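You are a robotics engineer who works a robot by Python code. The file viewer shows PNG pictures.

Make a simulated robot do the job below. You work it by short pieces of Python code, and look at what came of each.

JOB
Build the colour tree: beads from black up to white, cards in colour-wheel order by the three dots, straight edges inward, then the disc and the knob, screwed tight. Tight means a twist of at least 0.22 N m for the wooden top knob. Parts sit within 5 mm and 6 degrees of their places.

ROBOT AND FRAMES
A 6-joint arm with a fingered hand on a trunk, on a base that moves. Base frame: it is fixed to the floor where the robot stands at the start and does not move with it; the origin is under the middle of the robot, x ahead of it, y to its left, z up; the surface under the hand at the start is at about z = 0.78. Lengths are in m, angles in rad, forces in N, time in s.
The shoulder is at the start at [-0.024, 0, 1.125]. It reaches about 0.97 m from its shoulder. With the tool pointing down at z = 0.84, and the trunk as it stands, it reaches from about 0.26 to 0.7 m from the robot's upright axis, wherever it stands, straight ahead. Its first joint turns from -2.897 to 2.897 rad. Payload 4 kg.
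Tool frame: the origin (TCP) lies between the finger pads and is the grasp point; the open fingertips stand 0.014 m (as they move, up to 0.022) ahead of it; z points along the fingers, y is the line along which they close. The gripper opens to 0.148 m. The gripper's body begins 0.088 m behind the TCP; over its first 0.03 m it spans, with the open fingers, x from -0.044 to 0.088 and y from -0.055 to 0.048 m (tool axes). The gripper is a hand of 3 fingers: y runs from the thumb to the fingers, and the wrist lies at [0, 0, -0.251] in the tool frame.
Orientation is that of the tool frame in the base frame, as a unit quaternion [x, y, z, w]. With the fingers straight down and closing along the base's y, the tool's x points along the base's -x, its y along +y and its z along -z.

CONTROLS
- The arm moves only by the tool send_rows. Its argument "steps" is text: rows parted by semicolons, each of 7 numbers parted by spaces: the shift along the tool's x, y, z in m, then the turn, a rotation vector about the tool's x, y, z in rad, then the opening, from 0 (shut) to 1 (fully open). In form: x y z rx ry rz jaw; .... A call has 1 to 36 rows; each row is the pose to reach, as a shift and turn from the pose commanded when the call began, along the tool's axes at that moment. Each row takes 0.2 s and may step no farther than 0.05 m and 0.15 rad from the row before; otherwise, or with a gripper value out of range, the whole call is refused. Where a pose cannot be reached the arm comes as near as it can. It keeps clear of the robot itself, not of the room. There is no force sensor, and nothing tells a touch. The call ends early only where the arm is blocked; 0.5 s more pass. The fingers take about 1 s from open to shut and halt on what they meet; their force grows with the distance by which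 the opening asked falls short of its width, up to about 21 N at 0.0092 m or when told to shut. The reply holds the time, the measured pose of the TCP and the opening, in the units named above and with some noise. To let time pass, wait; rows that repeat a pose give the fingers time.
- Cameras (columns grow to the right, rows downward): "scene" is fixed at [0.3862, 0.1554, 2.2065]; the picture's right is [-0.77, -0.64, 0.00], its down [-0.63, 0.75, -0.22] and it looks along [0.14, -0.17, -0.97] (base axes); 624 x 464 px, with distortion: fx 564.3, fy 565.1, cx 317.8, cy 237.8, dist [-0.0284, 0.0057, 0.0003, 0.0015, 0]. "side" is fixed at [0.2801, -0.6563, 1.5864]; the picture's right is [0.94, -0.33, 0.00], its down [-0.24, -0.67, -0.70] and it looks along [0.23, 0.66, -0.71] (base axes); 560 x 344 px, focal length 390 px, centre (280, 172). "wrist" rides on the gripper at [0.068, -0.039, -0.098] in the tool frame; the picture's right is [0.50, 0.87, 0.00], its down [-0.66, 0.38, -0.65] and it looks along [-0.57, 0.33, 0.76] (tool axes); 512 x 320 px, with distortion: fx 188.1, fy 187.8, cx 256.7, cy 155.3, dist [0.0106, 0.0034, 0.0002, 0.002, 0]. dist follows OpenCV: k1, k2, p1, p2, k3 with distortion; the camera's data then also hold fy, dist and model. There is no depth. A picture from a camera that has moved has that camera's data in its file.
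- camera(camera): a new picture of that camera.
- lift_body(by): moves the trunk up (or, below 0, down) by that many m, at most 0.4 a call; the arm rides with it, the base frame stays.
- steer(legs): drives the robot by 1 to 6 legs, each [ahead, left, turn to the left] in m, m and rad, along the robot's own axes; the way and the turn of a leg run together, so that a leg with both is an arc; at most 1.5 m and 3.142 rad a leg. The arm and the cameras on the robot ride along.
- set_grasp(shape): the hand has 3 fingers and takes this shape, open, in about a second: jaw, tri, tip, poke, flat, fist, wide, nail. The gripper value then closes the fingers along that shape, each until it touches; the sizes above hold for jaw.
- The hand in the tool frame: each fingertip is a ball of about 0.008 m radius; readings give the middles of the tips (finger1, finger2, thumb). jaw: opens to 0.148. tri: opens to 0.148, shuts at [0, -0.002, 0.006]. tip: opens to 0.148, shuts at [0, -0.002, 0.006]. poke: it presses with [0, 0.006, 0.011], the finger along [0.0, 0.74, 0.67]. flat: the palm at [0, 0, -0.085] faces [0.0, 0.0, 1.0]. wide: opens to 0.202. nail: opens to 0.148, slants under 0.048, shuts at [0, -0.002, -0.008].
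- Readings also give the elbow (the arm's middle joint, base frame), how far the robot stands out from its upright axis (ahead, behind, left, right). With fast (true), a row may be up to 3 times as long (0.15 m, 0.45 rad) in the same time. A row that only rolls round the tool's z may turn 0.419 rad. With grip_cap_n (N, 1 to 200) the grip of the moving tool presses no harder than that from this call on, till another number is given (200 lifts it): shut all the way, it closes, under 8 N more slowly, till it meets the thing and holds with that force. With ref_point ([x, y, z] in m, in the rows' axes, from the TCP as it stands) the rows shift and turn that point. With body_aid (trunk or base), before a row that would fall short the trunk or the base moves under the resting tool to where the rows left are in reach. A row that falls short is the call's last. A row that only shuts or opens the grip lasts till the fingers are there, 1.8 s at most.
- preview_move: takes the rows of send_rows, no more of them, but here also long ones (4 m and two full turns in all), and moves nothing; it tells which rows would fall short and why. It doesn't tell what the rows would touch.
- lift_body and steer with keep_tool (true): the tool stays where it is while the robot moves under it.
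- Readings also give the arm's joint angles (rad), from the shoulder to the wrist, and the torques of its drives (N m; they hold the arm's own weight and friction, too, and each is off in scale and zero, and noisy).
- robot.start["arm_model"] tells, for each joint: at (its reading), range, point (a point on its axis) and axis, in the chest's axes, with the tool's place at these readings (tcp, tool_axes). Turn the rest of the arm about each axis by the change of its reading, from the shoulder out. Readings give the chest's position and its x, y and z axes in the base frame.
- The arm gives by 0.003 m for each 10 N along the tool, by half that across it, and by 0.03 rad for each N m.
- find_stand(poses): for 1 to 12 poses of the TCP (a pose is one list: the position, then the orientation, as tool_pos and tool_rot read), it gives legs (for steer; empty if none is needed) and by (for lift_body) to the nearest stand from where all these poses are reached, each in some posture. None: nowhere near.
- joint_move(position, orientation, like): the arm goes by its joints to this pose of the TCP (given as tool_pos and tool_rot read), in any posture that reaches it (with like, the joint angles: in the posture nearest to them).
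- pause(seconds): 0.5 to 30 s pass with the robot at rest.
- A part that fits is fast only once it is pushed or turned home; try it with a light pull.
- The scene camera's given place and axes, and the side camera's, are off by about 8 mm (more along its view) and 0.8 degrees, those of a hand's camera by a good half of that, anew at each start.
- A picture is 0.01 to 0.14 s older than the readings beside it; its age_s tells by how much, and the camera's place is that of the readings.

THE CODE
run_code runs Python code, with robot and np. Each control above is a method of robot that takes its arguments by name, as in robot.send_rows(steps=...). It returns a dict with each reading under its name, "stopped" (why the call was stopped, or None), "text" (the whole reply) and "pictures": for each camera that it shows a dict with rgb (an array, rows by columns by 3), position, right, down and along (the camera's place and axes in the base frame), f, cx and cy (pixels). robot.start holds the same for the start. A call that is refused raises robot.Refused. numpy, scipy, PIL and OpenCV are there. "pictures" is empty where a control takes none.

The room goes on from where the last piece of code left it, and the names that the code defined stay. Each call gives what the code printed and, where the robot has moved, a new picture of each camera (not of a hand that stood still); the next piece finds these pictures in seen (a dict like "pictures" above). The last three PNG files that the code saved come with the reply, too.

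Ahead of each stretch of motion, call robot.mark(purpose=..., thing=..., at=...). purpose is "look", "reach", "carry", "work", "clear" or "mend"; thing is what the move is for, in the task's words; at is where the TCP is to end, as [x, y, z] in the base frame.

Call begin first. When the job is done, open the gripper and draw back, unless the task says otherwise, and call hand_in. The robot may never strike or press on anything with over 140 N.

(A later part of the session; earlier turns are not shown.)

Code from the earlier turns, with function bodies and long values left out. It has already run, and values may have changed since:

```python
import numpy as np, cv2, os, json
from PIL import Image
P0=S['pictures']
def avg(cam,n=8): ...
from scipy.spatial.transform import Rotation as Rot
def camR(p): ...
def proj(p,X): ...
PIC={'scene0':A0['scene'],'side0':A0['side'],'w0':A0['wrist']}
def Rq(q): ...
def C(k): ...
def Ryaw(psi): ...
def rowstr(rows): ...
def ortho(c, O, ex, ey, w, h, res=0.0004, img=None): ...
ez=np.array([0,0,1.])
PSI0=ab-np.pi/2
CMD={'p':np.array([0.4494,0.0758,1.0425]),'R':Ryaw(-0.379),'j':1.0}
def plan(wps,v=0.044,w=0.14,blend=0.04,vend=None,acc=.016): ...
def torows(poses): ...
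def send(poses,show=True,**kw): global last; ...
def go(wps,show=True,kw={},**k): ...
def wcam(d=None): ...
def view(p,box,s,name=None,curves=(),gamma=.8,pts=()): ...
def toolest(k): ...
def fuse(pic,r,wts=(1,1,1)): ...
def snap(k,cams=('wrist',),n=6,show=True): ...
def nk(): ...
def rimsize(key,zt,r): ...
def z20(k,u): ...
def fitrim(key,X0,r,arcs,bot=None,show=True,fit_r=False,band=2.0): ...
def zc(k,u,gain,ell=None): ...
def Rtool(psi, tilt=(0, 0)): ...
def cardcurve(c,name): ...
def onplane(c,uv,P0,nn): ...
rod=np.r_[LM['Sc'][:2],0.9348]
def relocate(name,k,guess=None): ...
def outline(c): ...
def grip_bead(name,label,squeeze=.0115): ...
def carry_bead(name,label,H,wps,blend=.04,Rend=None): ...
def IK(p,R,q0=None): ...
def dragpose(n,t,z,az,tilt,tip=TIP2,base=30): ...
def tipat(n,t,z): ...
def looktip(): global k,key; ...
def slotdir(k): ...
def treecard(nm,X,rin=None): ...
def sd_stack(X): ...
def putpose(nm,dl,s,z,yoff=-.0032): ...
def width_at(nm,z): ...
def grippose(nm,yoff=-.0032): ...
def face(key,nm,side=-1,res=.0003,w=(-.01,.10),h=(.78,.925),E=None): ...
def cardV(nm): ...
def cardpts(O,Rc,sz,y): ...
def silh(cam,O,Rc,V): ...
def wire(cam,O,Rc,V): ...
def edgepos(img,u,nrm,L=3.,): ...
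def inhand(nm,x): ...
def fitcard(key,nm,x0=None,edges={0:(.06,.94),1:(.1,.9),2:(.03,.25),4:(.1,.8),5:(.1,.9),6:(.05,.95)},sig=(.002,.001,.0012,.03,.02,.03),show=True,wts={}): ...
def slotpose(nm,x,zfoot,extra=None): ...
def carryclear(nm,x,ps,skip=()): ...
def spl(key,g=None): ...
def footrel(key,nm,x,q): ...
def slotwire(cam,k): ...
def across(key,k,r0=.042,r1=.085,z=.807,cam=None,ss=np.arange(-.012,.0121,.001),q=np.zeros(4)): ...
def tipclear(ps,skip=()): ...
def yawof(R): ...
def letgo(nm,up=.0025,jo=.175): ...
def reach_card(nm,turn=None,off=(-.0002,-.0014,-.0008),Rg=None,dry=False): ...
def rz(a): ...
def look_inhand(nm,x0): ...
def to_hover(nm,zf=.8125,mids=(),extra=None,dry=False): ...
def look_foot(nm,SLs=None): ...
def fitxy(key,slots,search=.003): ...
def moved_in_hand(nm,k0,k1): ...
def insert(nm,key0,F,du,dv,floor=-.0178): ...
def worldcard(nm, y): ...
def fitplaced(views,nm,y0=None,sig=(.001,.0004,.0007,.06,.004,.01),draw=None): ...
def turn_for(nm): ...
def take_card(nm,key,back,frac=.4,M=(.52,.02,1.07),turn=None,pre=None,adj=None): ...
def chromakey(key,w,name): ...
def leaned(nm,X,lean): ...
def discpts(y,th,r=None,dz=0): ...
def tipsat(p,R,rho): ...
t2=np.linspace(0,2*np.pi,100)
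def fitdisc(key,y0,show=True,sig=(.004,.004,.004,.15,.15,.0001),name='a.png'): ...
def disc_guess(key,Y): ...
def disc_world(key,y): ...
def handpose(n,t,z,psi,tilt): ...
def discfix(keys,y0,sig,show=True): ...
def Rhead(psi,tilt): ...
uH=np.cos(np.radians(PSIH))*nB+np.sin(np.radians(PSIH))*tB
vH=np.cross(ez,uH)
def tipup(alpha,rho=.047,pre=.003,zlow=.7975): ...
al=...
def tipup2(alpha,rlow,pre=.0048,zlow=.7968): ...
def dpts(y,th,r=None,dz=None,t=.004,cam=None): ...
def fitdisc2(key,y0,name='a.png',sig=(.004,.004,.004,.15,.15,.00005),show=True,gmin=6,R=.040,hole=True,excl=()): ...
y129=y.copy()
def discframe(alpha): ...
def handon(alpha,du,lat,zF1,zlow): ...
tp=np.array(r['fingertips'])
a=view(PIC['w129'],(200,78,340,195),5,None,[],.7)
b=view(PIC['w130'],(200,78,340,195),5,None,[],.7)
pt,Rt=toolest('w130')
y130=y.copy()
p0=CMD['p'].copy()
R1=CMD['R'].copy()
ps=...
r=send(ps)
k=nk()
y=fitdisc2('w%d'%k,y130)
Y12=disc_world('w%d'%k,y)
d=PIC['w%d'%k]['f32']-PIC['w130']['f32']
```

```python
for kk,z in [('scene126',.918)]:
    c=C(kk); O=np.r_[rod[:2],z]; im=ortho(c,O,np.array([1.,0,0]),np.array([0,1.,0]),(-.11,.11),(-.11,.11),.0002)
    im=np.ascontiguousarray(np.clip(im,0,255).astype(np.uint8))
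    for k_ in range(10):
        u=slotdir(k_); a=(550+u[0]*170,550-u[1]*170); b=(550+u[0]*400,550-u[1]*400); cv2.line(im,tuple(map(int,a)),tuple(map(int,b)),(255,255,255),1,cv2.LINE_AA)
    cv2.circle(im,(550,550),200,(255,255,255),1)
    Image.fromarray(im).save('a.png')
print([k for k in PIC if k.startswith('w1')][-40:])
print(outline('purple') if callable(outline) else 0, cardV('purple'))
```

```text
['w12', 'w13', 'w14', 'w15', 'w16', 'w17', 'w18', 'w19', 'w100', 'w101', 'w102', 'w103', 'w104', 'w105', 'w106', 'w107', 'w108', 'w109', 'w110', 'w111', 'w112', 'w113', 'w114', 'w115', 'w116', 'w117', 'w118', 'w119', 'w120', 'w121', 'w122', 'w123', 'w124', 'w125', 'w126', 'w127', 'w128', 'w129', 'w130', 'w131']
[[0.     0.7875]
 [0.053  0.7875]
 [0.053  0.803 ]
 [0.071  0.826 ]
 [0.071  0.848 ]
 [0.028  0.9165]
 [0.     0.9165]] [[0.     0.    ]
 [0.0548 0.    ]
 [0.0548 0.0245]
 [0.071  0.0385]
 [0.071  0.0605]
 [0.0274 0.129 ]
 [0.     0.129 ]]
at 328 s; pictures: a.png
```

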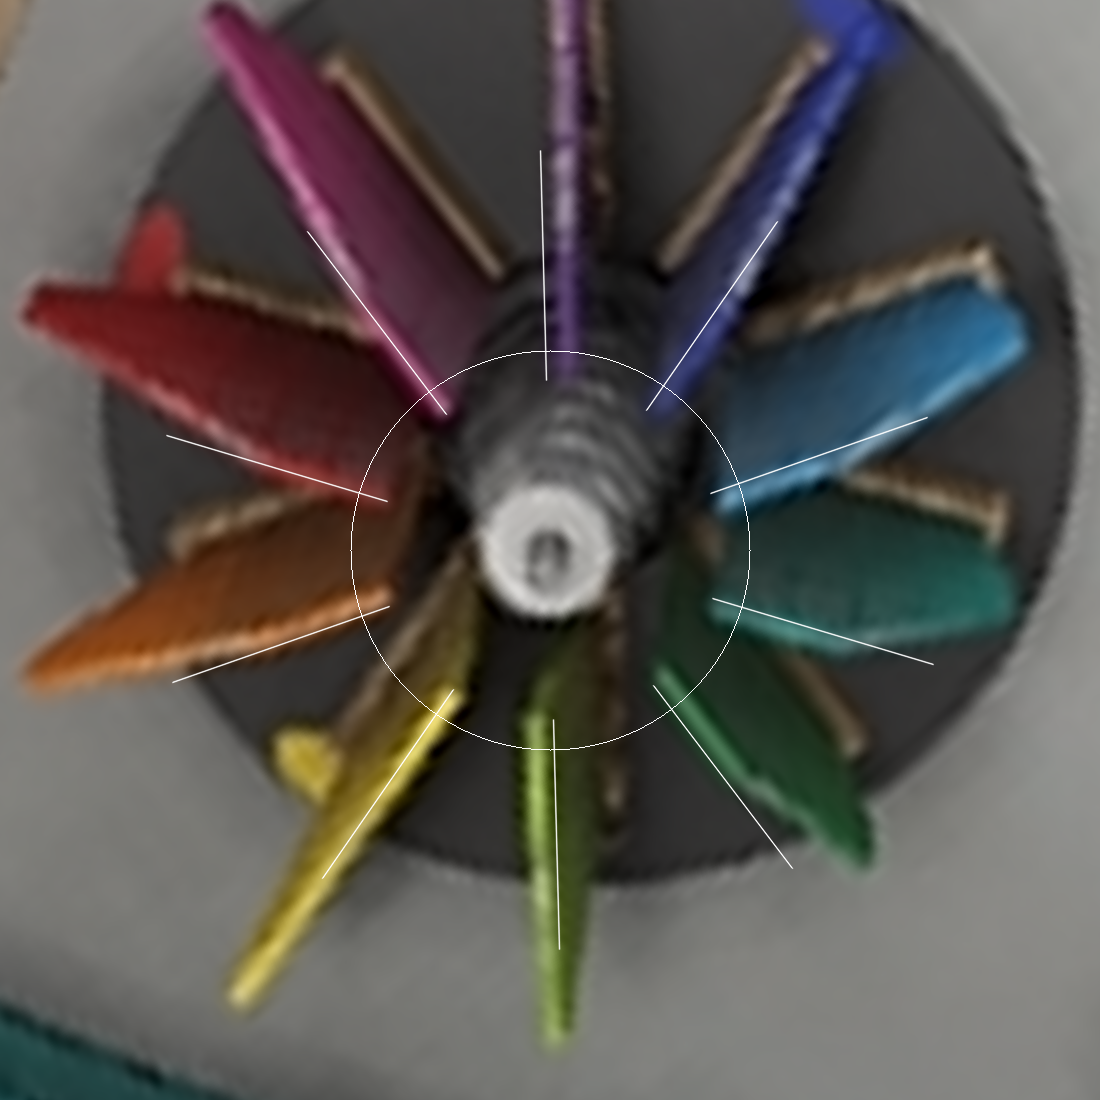

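```python
yD=(y130+y)/2
RD=Ryaw(PSI0+np.radians(-30))
def pdisc(ztop,dxy=(0,0),R=None):
    R=RD if R is None else R
    return np.r_[rod[:2]+np.array(dxy),ztop]-R@yD[:3]
pH=pdisc(.944,(-.00065+.0002,.00015+.0007))
p0=CMD['p'].copy()
Rm=Rot.from_matrix(RD)*Rot.from_rotvec(.45*(Rot.from_matrix(RD).inv()*Rot.from_matrix(CMD['R'])).as_rotvec())
ps=plan([(p0+[-.02,-.008,.075],Rm.as_matrix(),None,.025),(np.r_[pH[:2]+[.13,.07],.985],RD,None,.035),(pH+[0,0,.028],RD,None,.035),(pH,RD,None,.01)],blend=[.04,.05,.018],w=.11)
print(len(ps),tipclear(ps,skip=('disc',)))
for p,R,j in ps: print(p.round(4),np.degrees(np.arccos(-R[2,2])).round(1))
print(robot.preview_move(steps=rowstr(torows(ps)))['text'])
```

```text
18 [(19.9, 'tree_purple', 17), (20.9, 'tree_teal', 17), (21.0, 'tree_yellow', 17), (21.8, 'stack', 17)]
[ 0.5527 -0.0372  0.8416] 32.8
[ 0.5492 -0.0386  0.8549] 29.4
[ 0.5456 -0.04    0.8681] 26.0
[ 0.5421 -0.0414  0.8814] 22.6
[ 0.5376 -0.0435  0.8946] 19.1
[ 0.5288 -0.0483  0.9077] 15.8
[ 0.5106 -0.0591  0.9245] 12.4
[ 0.4853 -0.0745  0.9424] 8.7
[ 0.4598 -0.0899  0.9603] 5.1
[ 0.4334 -0.1056  0.9745] 1.4
[ 0.4051 -0.1216  0.982 ] 0.0
[ 0.3751 -0.138   0.9829] 0.0
[ 0.3445 -0.1545  0.9816] 0.0
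[ 0.3148 -0.1705  0.9804] 0.0
[ 0.2994 -0.1788  0.9761] 0.0
[ 0.2957 -0.1807  0.9698] 0.0
[ 0.2946 -0.1813  0.9611] 0.0
[ 0.2946 -0.1813  0.9515] 0.0
every row is in reach
fingertips at the last pose, as now bent (base frame): [[0.287, -0.133, 0.946], [0.331, -0.199, 0.946], [0.26, -0.207, 0.946]]
at 328 s; pictures: scene, wrist, side
```

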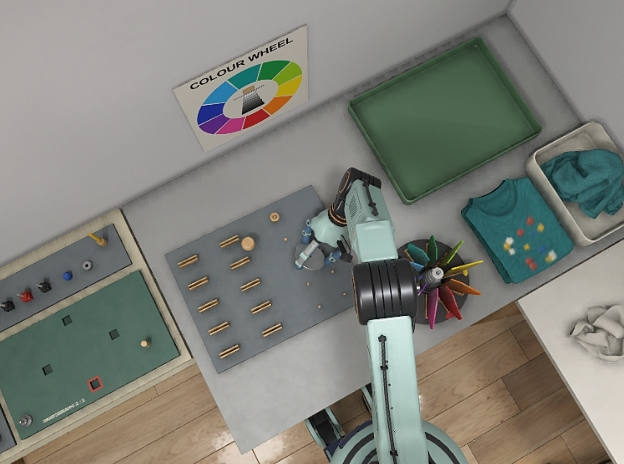

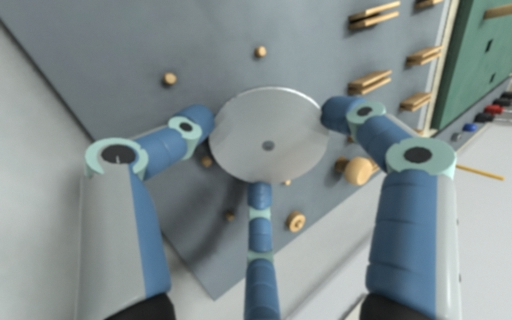

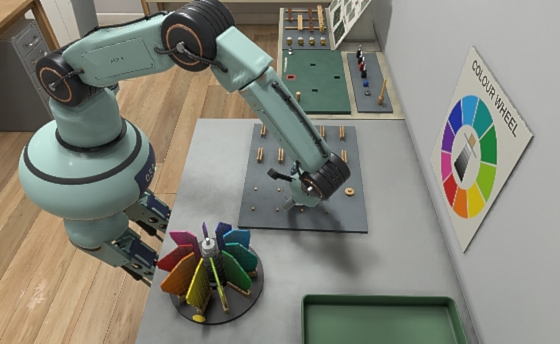

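```python
robot.mark(purpose='carry',thing='disc',at=[float(v) for v in pH])
r=send(ps)
k=nk(); snap(k,('wrist','side','scene'))
view(PIC['w%d'%k],(130,40,390,240),5,'b.png',[],.8)
view(PIC['side%d'%k],(170,205,250,275),14,'c.png',[],.8,[proj(C('side%d'%k),np.r_[rod[:2],.944])[0]])
y=fitdisc2('w%d'%k,yD); Y12=disc_world('w%d'%k,y); print(((Y12[:3]-rod)*1e3).round(2))
```

```text
t=331.7 rows=18 cmd [ 0.2946 -0.1813  0.9515] read-cmd [-0.9 -0.7  0.7] rot [ 0.  0. -1.]
   grip 0.071 tips [[0.0444, 0.0248, 0.0064], [-0.0352, 0.0202, 0.006], [0.0001, -0.0405, 0.005]] tq [1.57, -15.06, 0.73, -5.48, 0.0, -0.16, 0.06] q [0.796, 0.365, 0.0, 1.99, 0.145, 0.7, -1.915] trunk [-0.275, 0.042]
Traceback (most recent call last):
  File "code194", line 3, in <module>
    k=nk(); snap(k,('wrist','side','scene'))
            ~~~~^^^^^^^^^^^^^^^^^^^^^^^^^^^^
  File "code25", line 7, in snap
    p,R=fuse(PIC['w%s'%k],last)
        ~~~~^^^^^^^^^^^^^^^^^^^
  File "code24", line 4, in fuse
    ps=[toolpose(pic['raw']),(np.array(r['tool_pos']),Rq(r['tool_rot'])),FK(r)]
        ~~~~~~~~^^^^^^^^^^^^
  File "code12", line 9, in toolpose
    R=camR(p)@Rm.T; return p['position']-R@cw, R
              ^^^^
AttributeError: 'scipy.spatial.transform._rotation.Rotation' object has no attribute 'T'
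at 332 s; pictures: scene, wrist, side
```

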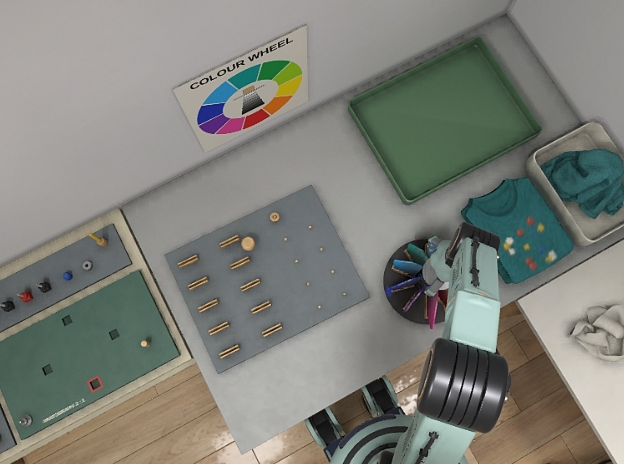

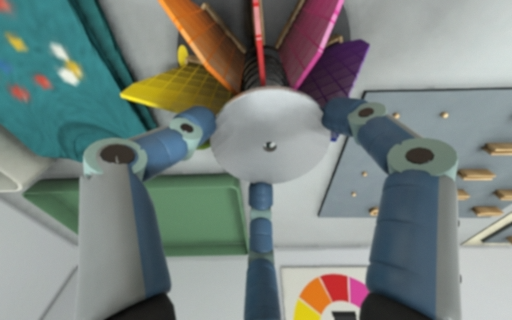

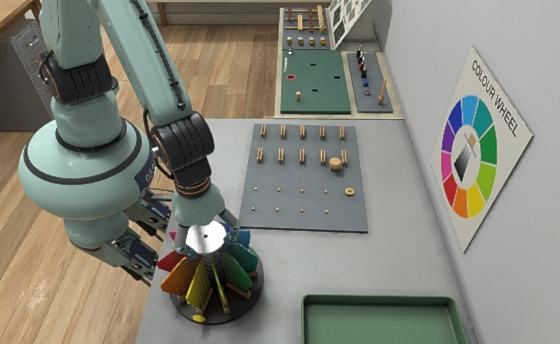

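```python
w_=PIC['w131']; 
# recover the mount from a stored picture: along and right are exact in the tool frame
_al=np.arccos((Rq(robot.start['tool_rot']).T@camR(P0['wrist']))[2,2]); print(np.degrees(_al), 'al' in globals() and np.degrees(al))
def _mk(al_):
    a_=np.array([-np.sin(al_)*np.cos(np.pi/6),np.sin(al_)*.5,np.cos(al_)]); rr_=np.array([.5,np.sqrt(3)/2,0]); return np.array([rr_,np.cross(a_,rr_),a_]).T
Rm=_mk(_al); print(Rm)
# check: fusing an old picture again must reproduce its stored pose
for kk in ['w131','w126','w120']:
    pc={a_:b_ for a_,b_ in PIC[kk].items()}; fuse(pc,pc['read']); print(np.abs(camR(pc)-camR(PIC[kk])).max(),np.abs(pc['position']-PIC[kk]['position']).max())
```

```text
40.87298529592331 1718.8733853924696
[[ 0.5    -0.6549 -0.5667]
 [ 0.866   0.3781  0.3272]
 [ 0.     -0.6544  0.7562]]
0.0 0.0
0.0 0.0
0.0 0.0
at 332 s; pictures: none, as the robot has not moved
```

```python
k=132; snap(k,('wrist','side','scene'))
view(PIC['w%d'%k],(130,0,390,200),5,'b.png',[],.8)
view(PIC['side%d'%k],(170,205,250,275),14,'c.png',[],.8,[proj(C('side%d'%k),np.r_[rod[:2],.944])[0]])
y=fitdisc2('w%d'%k,yD+[.001,.001,0,0,0,0]); Y12=disc_world('w%d'%k,y); print(((Y12[:3]-rod)*1e3).round(2))
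```

```text
fused-cmd [-1.7 -0.5 -0. ] [ 0.2  1.7 -2.9]
w132 disc in tool [5.62 4.67 6.36] tilt [0.93 0.63] R 40.00 rh 4.39 top edge z at F1,F2,T [6.3, 7.1, 5.7] tip z [6.4 6.  5. ] tip dist [43.7 43.7 45.5] rms 0.33 n 90+20
disc centre nt [ 0.3387 -0.0427  0.9452] tilt about n,t [-0.5  1.1] high side azimuth (n,t) -155 top z min/max 0.9443 0.946
[-2.6   1.41 10.37]
at 332 s; pictures: b.png, c.png, a.png
```

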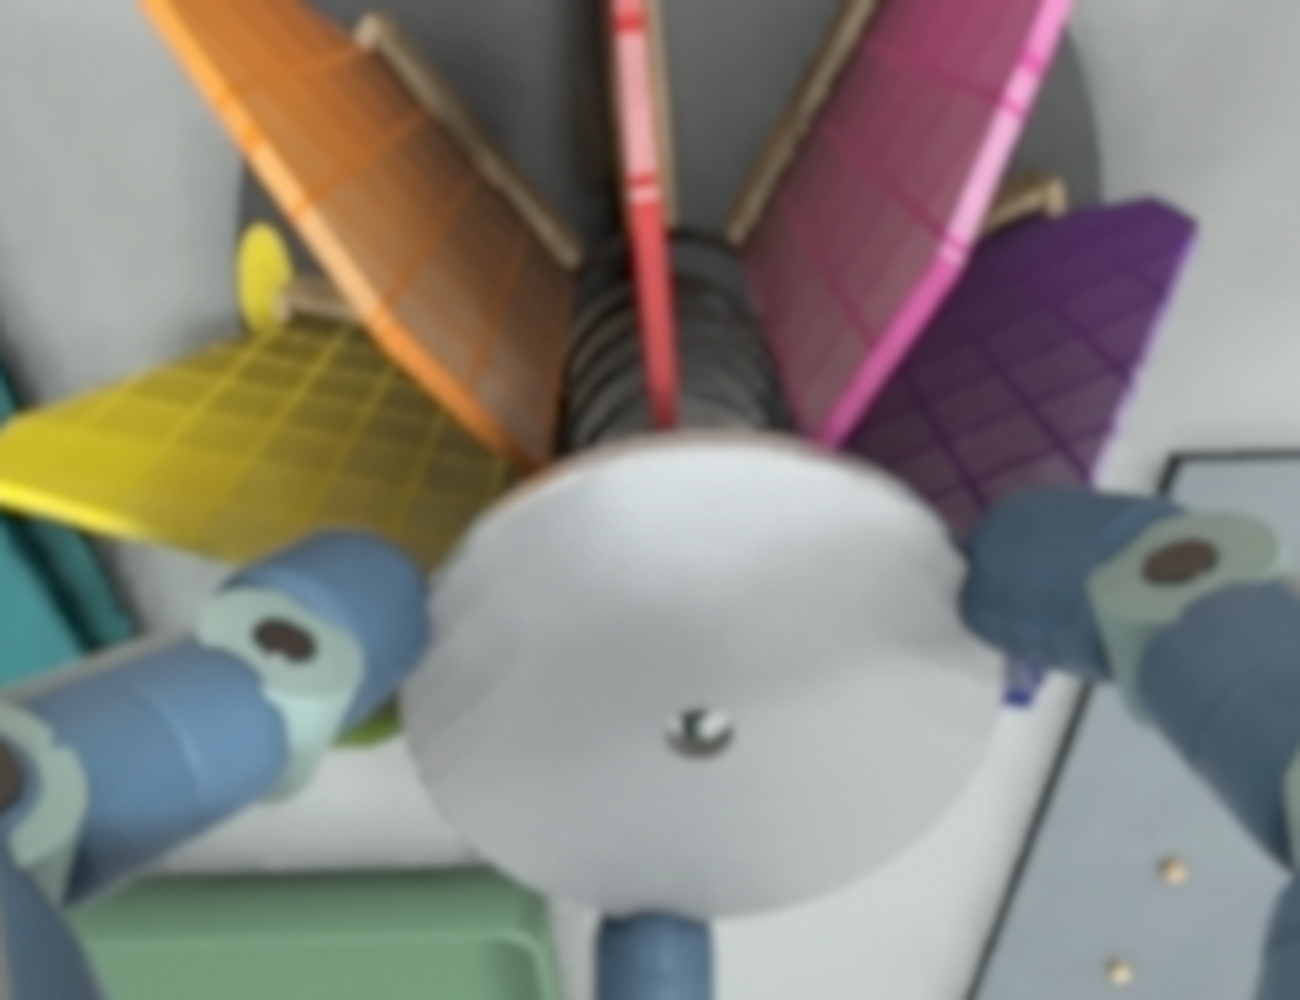

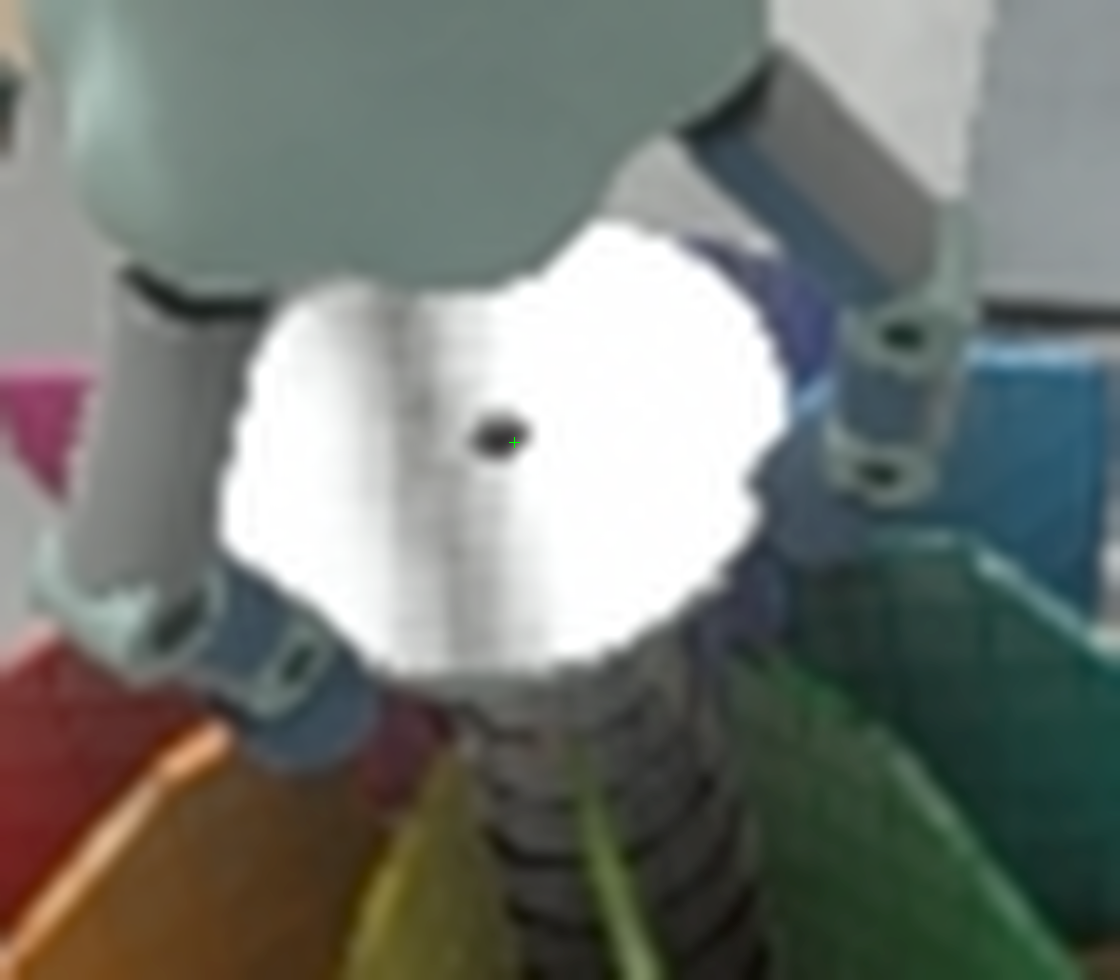

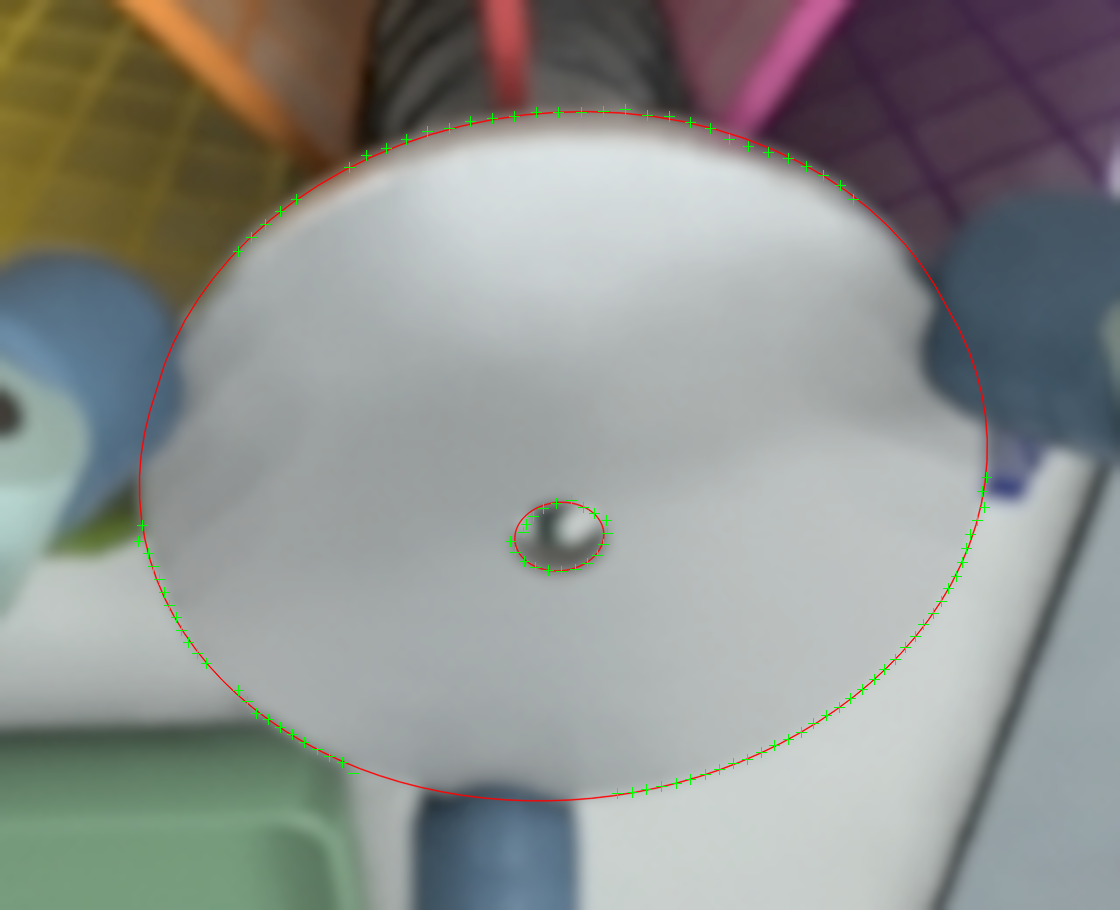

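```python
yD=y.copy()
p=CMD['p']+[.0017,-.0011,0]
a=p+[0,0,-.003]; b=p+[0,0,-.0120]
robot.mark(purpose='carry',thing='disc',at=[float(v) for v in b])
go([(a,None,None,.005),(b,None,None,.005)],blend=.002)
k=nk(); snap(k,('wrist','side'))
y=fitdisc2('w%d'%k,yD,hole=False); Y12=disc_world('w%d'%k,y); print(((Y12[:3]-rod)*1e3).round(2))
c=C('w%d'%k); cir=lambda z,r_:np.c_[rod[0]+r_*np.cos(t2),rod[1]+r_*np.sin(t2),z+0*t2]
view(PIC['w%d'%k],(255,132,285,158),36,'b.png',[proj(wcam(),dpts(y,t2,.0043,0.)),(proj(c,cir(.9348,.003)),(0,255,0))],.9)
view(PIC['side%d'%k],(190,225,225,255),30,'c.png',[],1.2,[proj(C('side%d'%k),rod)[0]])
```

```text
t=332.7 rows=3 cmd [ 0.2963 -0.1824  0.9395] read-cmd [-1.3 -0.4  1. ] rot [ 0.  0. -1.]
   grip 0.071 tips [[0.0444, 0.0248, 0.0064], [-0.0352, 0.0202, 0.006], [0.0001, -0.0405, 0.005]] tq [1.3, -14.76, 0.68, -5.74, 0.06, -0.19, 0.06] q [0.791, 0.389, 0.0, 1.991, 0.148, 0.672, -1.915] trunk [-0.275, 0.042]
fused-cmd [-1.4 -0.8  0.7] [-0.9  1.7 -3.1]
w133 disc in tool [5.59 4.59 6.39] tilt [0.59 0.91] R 40.00 rh 4.30 top edge z at F1,F2,T [6.0, 7.1, 6.0] tip z [6.4 6.  5. ] tip dist [43.8 43.7 45.4] rms 0.25 n 91+0
disc centre nt [ 0.3411 -0.0433  0.9338] tilt about n,t [-0.1  1.1] high side azimuth (n,t) -173 top z min/max 0.933 0.9346
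[-0.65 -0.09 -0.96]
at 333 s; pictures: scene, wrist, side, a.png, b.png, c.png
```

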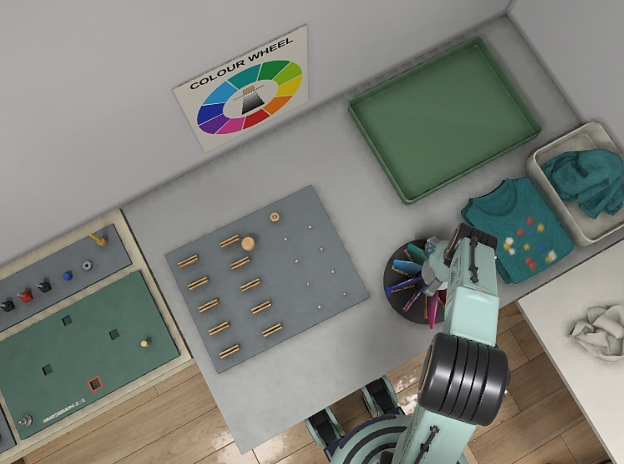

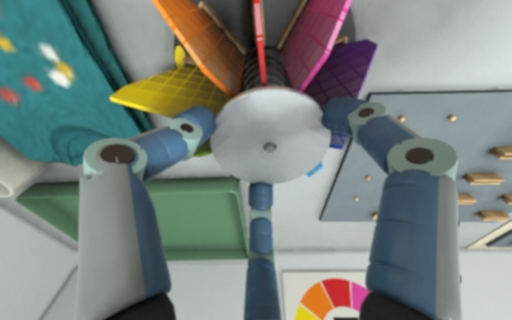

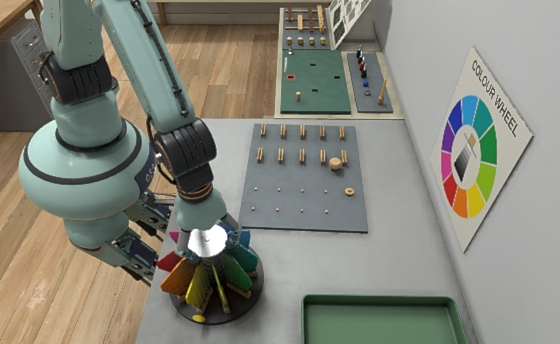

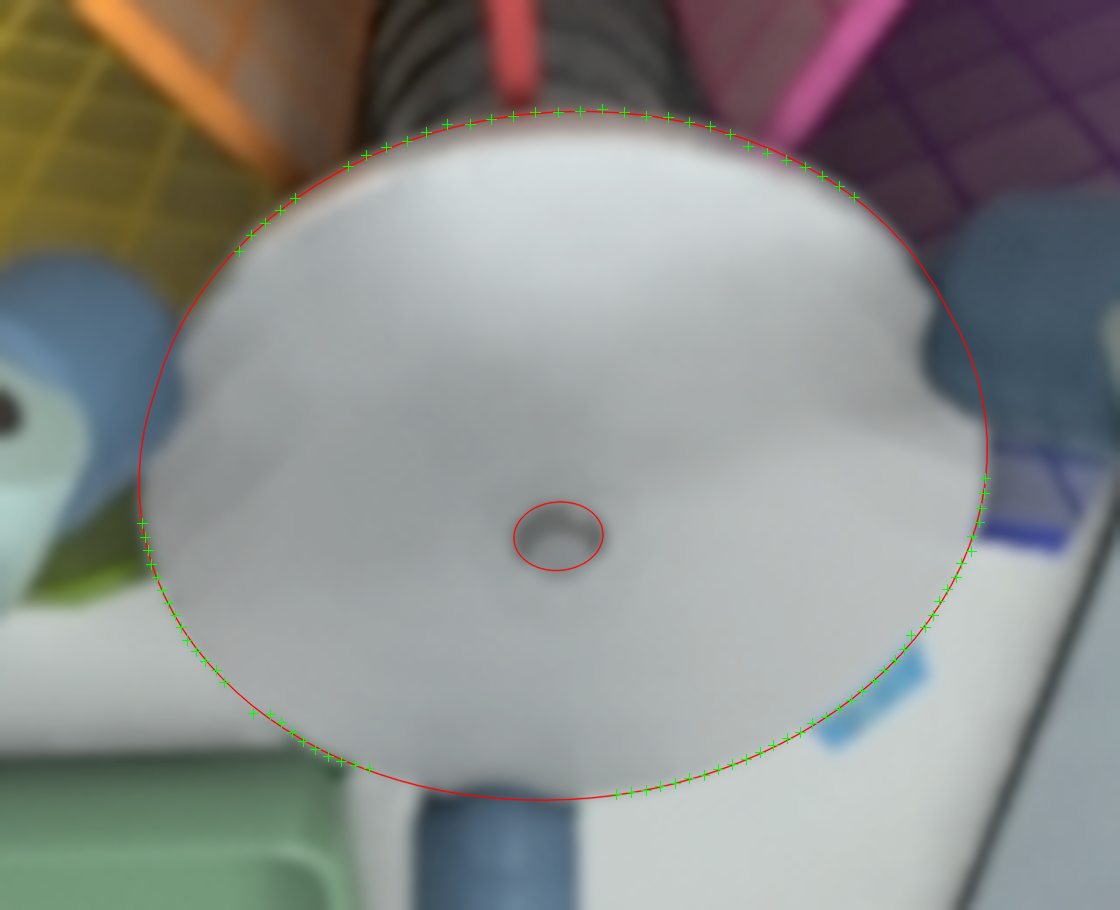

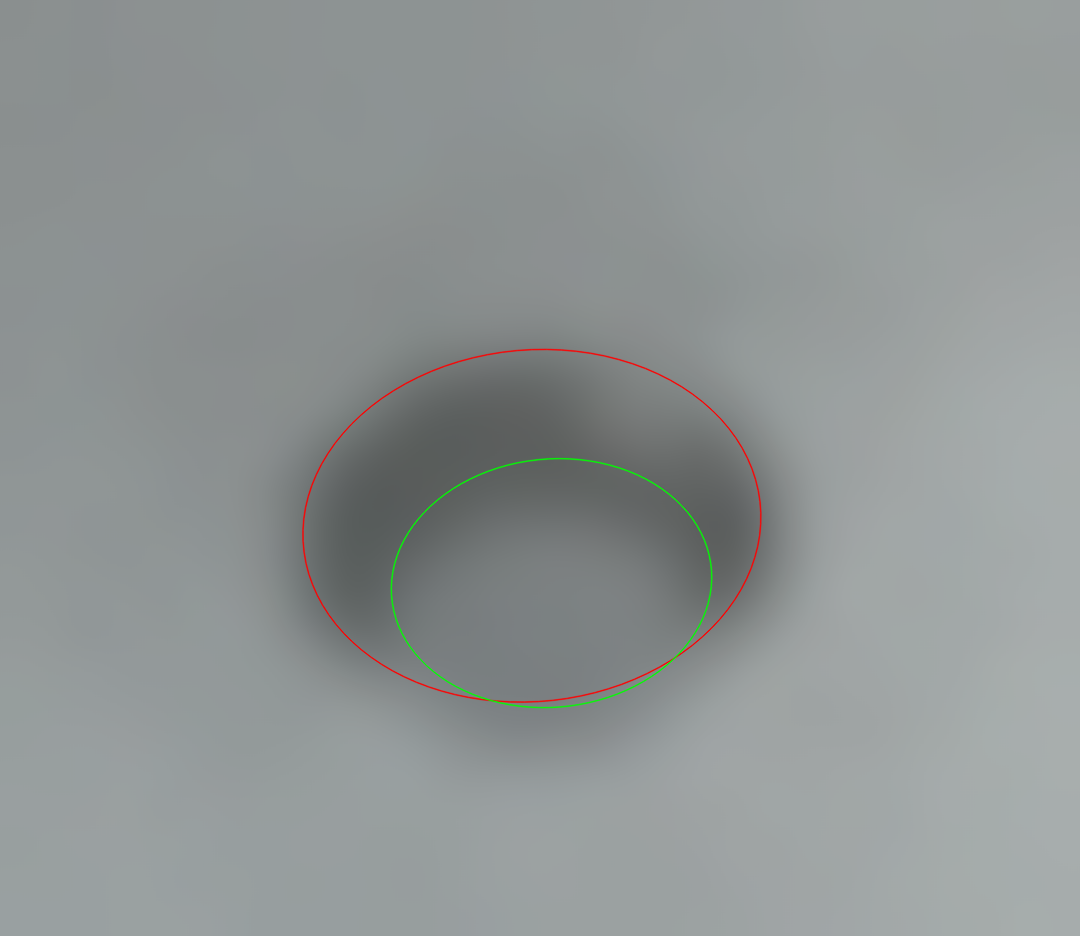

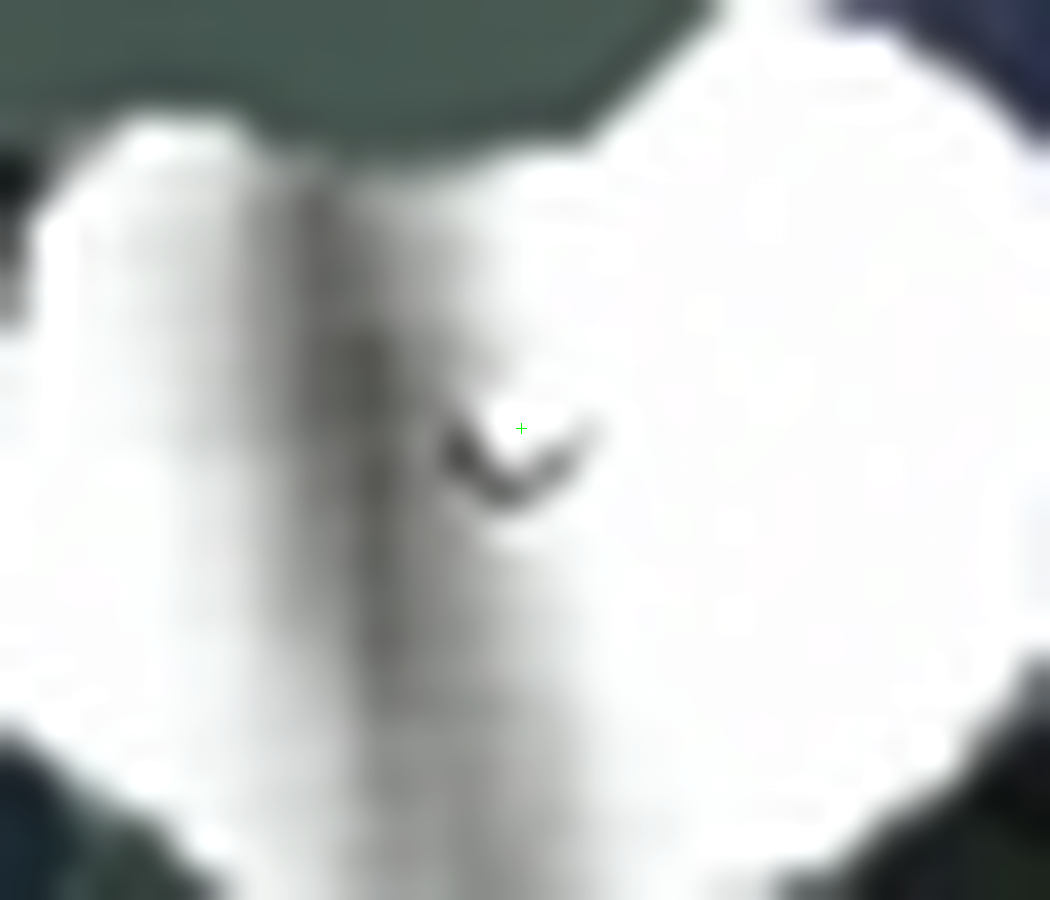

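```python
yD=y.copy()
p=CMD['p']+[0,.0002,0]
b=p+[0,0,-.0120]
robot.mark(purpose='carry',thing='disc',at=[float(v) for v in b])
send([(p+[0,0,dz],CMD['R'],CMD['j']) for dz in(-.004,-.0075,-.010,-.012)])
k=nk(); snap(k,('wrist','side'))
y=fitdisc2('w%d'%k,yD,hole=False); Y12=disc_world('w%d'%k,y); print(((Y12[:3]-rod)*1e3).round(2))
c=C('w%d'%k)
view(PIC['w%d'%k],(252,132,288,166),30,'b.png',[proj(wcam(),dpts(y,t2,.0043,0.)),(proj(c,cir(.9348,.003)),(0,255,0))],.9)
view(PIC['side%d'%k],(180,215,240,275),18,'c.png',[],1.,[proj(C('side%d'%k),rod)[0]])
```

```text
t=334.0 rows=4 cmd [ 0.2963 -0.1822  0.9275] read-cmd [-0.8  0.5  1. ] rot [ 2. -1. -1.]
   grip 0.0661 tips [[0.0402, 0.0229, 0.0048], [-0.0325, 0.0192, 0.0055], [0.0009, -0.0366, 0.0053]] tq [1.32, -14.1, 0.6, -5.02, -0.06, -0.25, 0.06] q [0.789, 0.41, 0.0, 1.998, 0.155, 0.646, -1.922] trunk [-0.275, 0.042]
fused-cmd [-1.5  0.5  0.7] [ 0.4  1.  -1.8]
w134 disc in tool [4.64 4.52 4.09] tilt [0.06 0.4 ] R 40.00 rh 4.30 top edge z at F1,F2,T [3.9, 4.3, 4.0] tip z [4.8 5.5 5.3] tip dist [40.  39.9 41.3] rms 0.40 n 85+0
disc centre nt [ 0.3412 -0.0425  0.9242] tilt about n,t [0.1 0.4] high side azimuth (n,t) 161 top z min/max 0.9238 0.9245
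[ -0.23   0.6  -10.63]
at 334 s; pictures: scene, wrist, side, a.png, b.png, c.png
```

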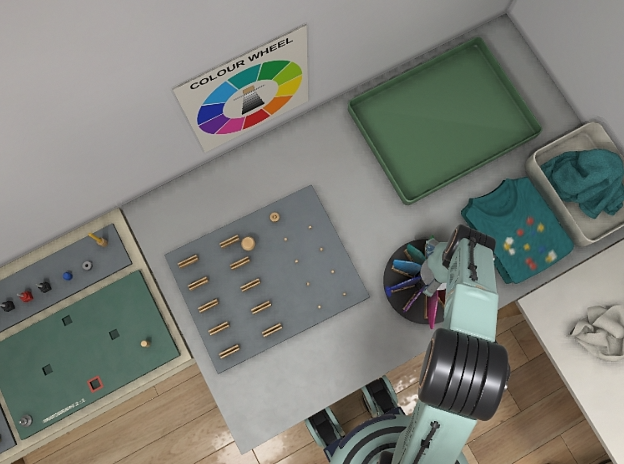

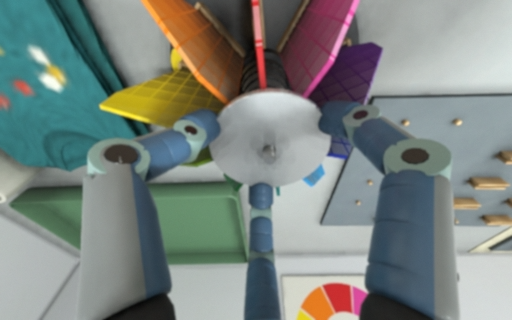

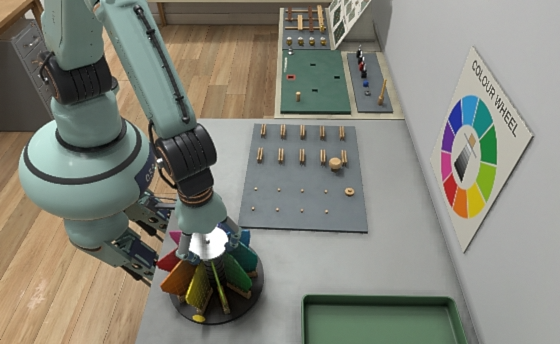

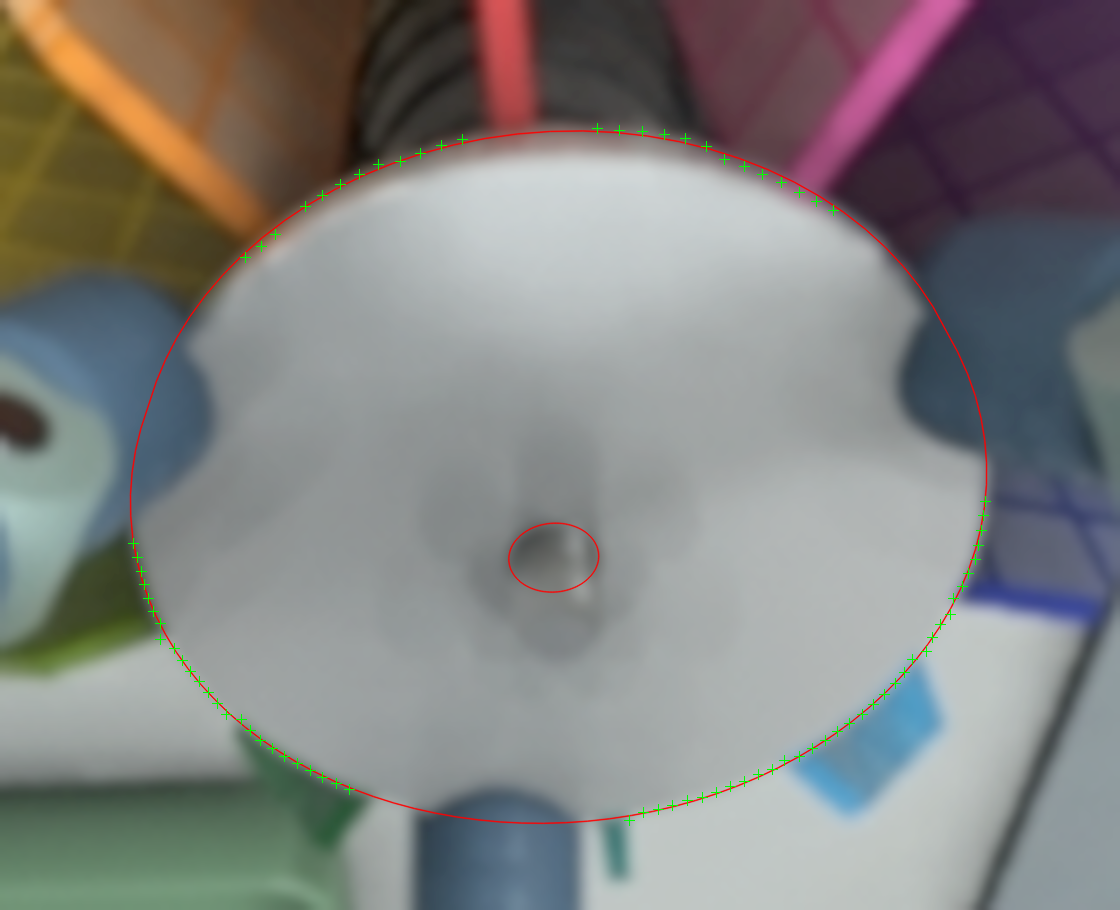

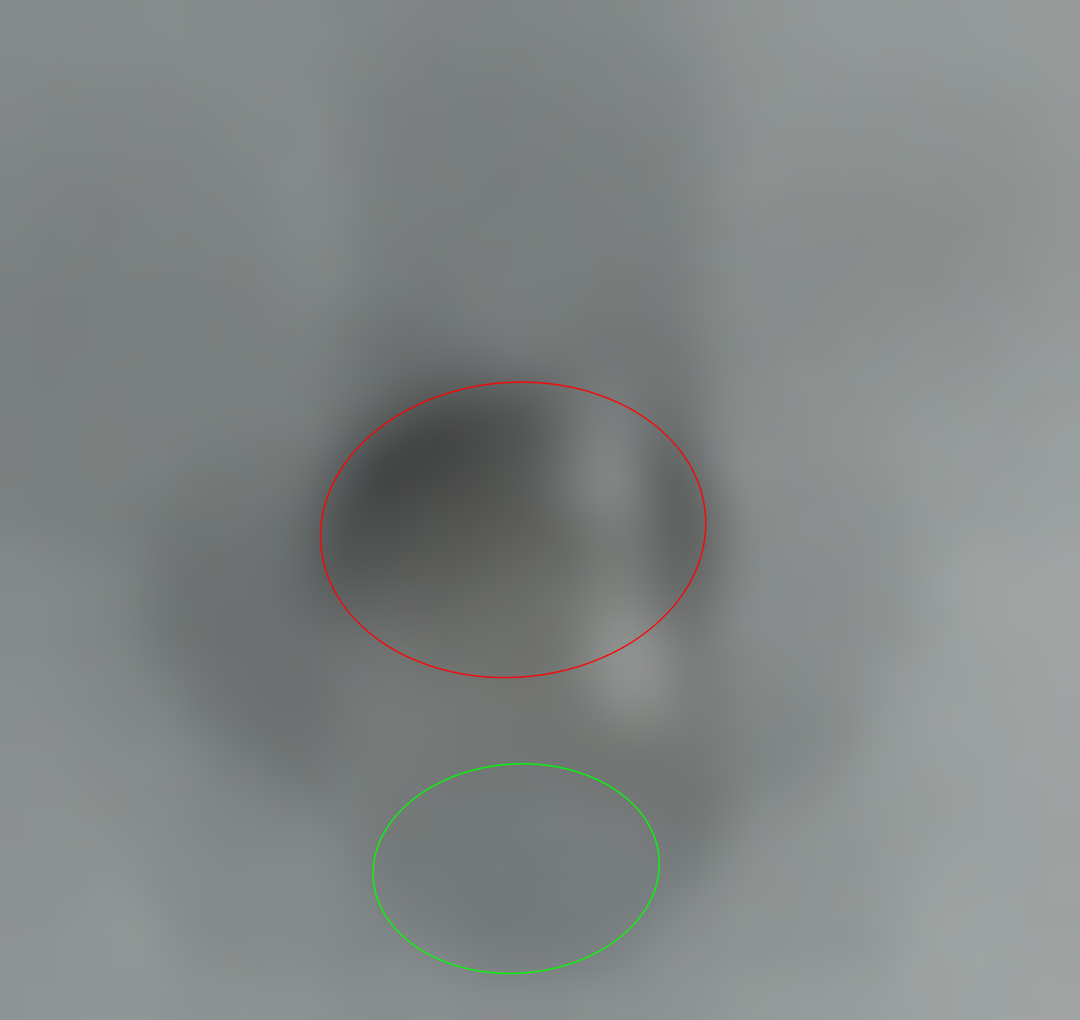

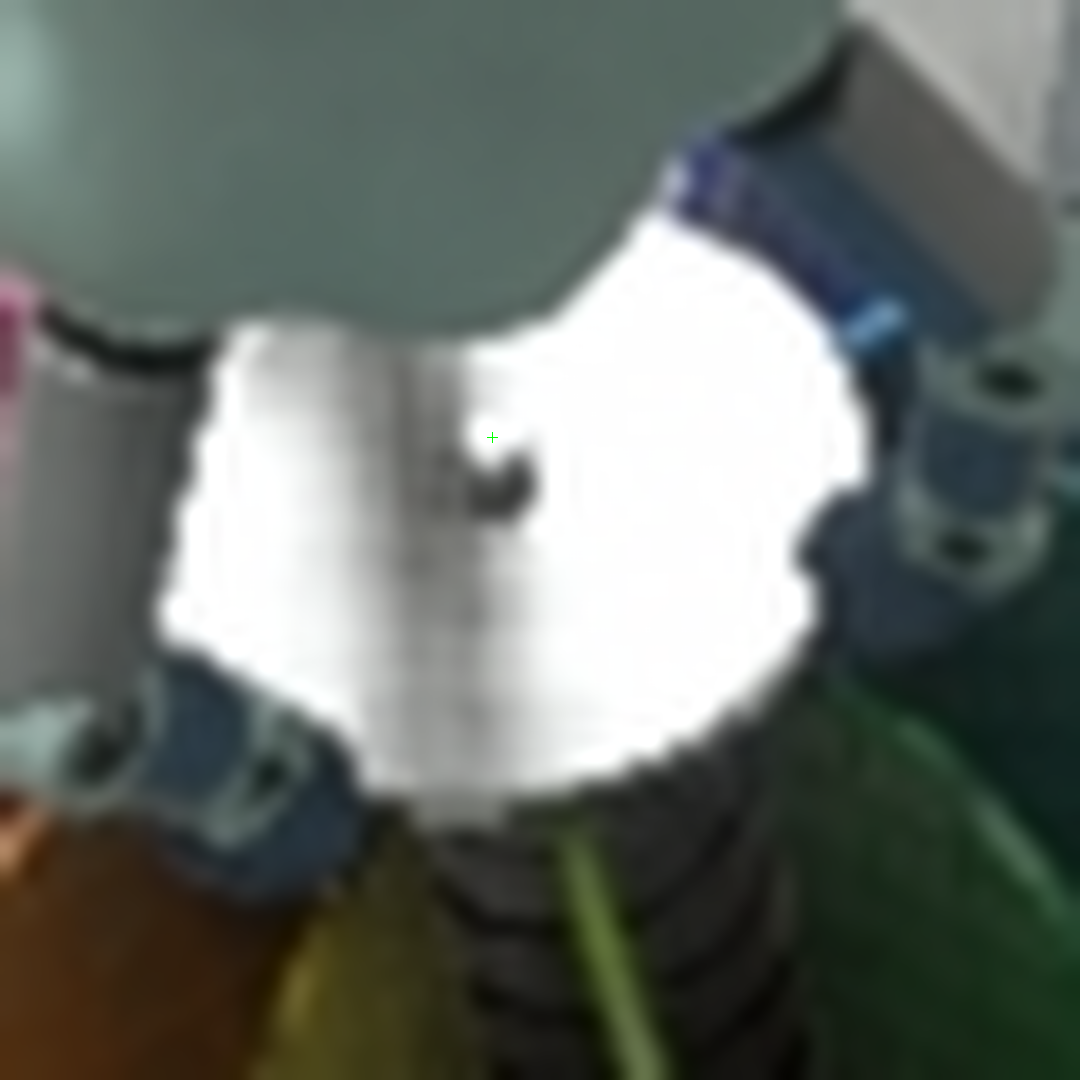

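```python
y134=y.copy()
PIC['w134b']=avg('wrist',30); PIC['w134b'].pop('r'); 
PIC['side134b']=avg('side',30); PIC['side134b'].pop('r')
def enh(key,box,s,lo,hi,curves=(),ch=None):
    x0,y0,x1,y1=box; f=PIC[key]['f32'][y0:y1,x0:x1]; f=cv2.resize(f,None,fx=s,fy=s,interpolation=cv2.INTER_CUBIC)
    im=np.ascontiguousarray(np.clip((f-lo)/(hi-lo)*255,0,255).astype(np.uint8))
    for cv_,col in curves:
        q=((np.array(cv_)-[x0,y0]+.5)*s-.5)*16; cv2.polylines(im,[q.round().astype(np.int32)],False,col,1,cv2.LINE_AA,4)
    return im
c=C('w134'); m=wcam(); pt,Rt=toolest('w134')
# a 4 mm rod standing exactly in the hole's middle, in the tool frame
up_t=Rt.T@ez
def rodmodel(cen,h,r_=.004): return cen+h*up_t+np.c_[r_*np.cos(t2),r_*np.sin(t2),0*t2]
cur=[(proj(m,dpts(y134,t2,.0043,0.)),(255,0,0)),(proj(m,rodmodel(y134[:3],.0106)),(0,255,0)),(proj(m,rodmodel(y134[:3],-.0106)),(0,0,255))]
a=enh('w134b',(250,126,290,170),16,60,150); b=enh('w134b',(250,126,290,170),16,60,150,cur)
Image.fromarray(np.hstack([a,b])).save('a.png')
a=enh('w132',(250,126,290,170),16,60,170); b=enh('w133',(250,126,290,170),16,60,170)
Image.fromarray(np.hstack([a,b])).save('b.png')
Image.fromarray(enh('side134b',(192,228,224,254),30,0,255)).save('c.png')
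```

```text
at 334 s; pictures: a.png, b.png, c.png
```

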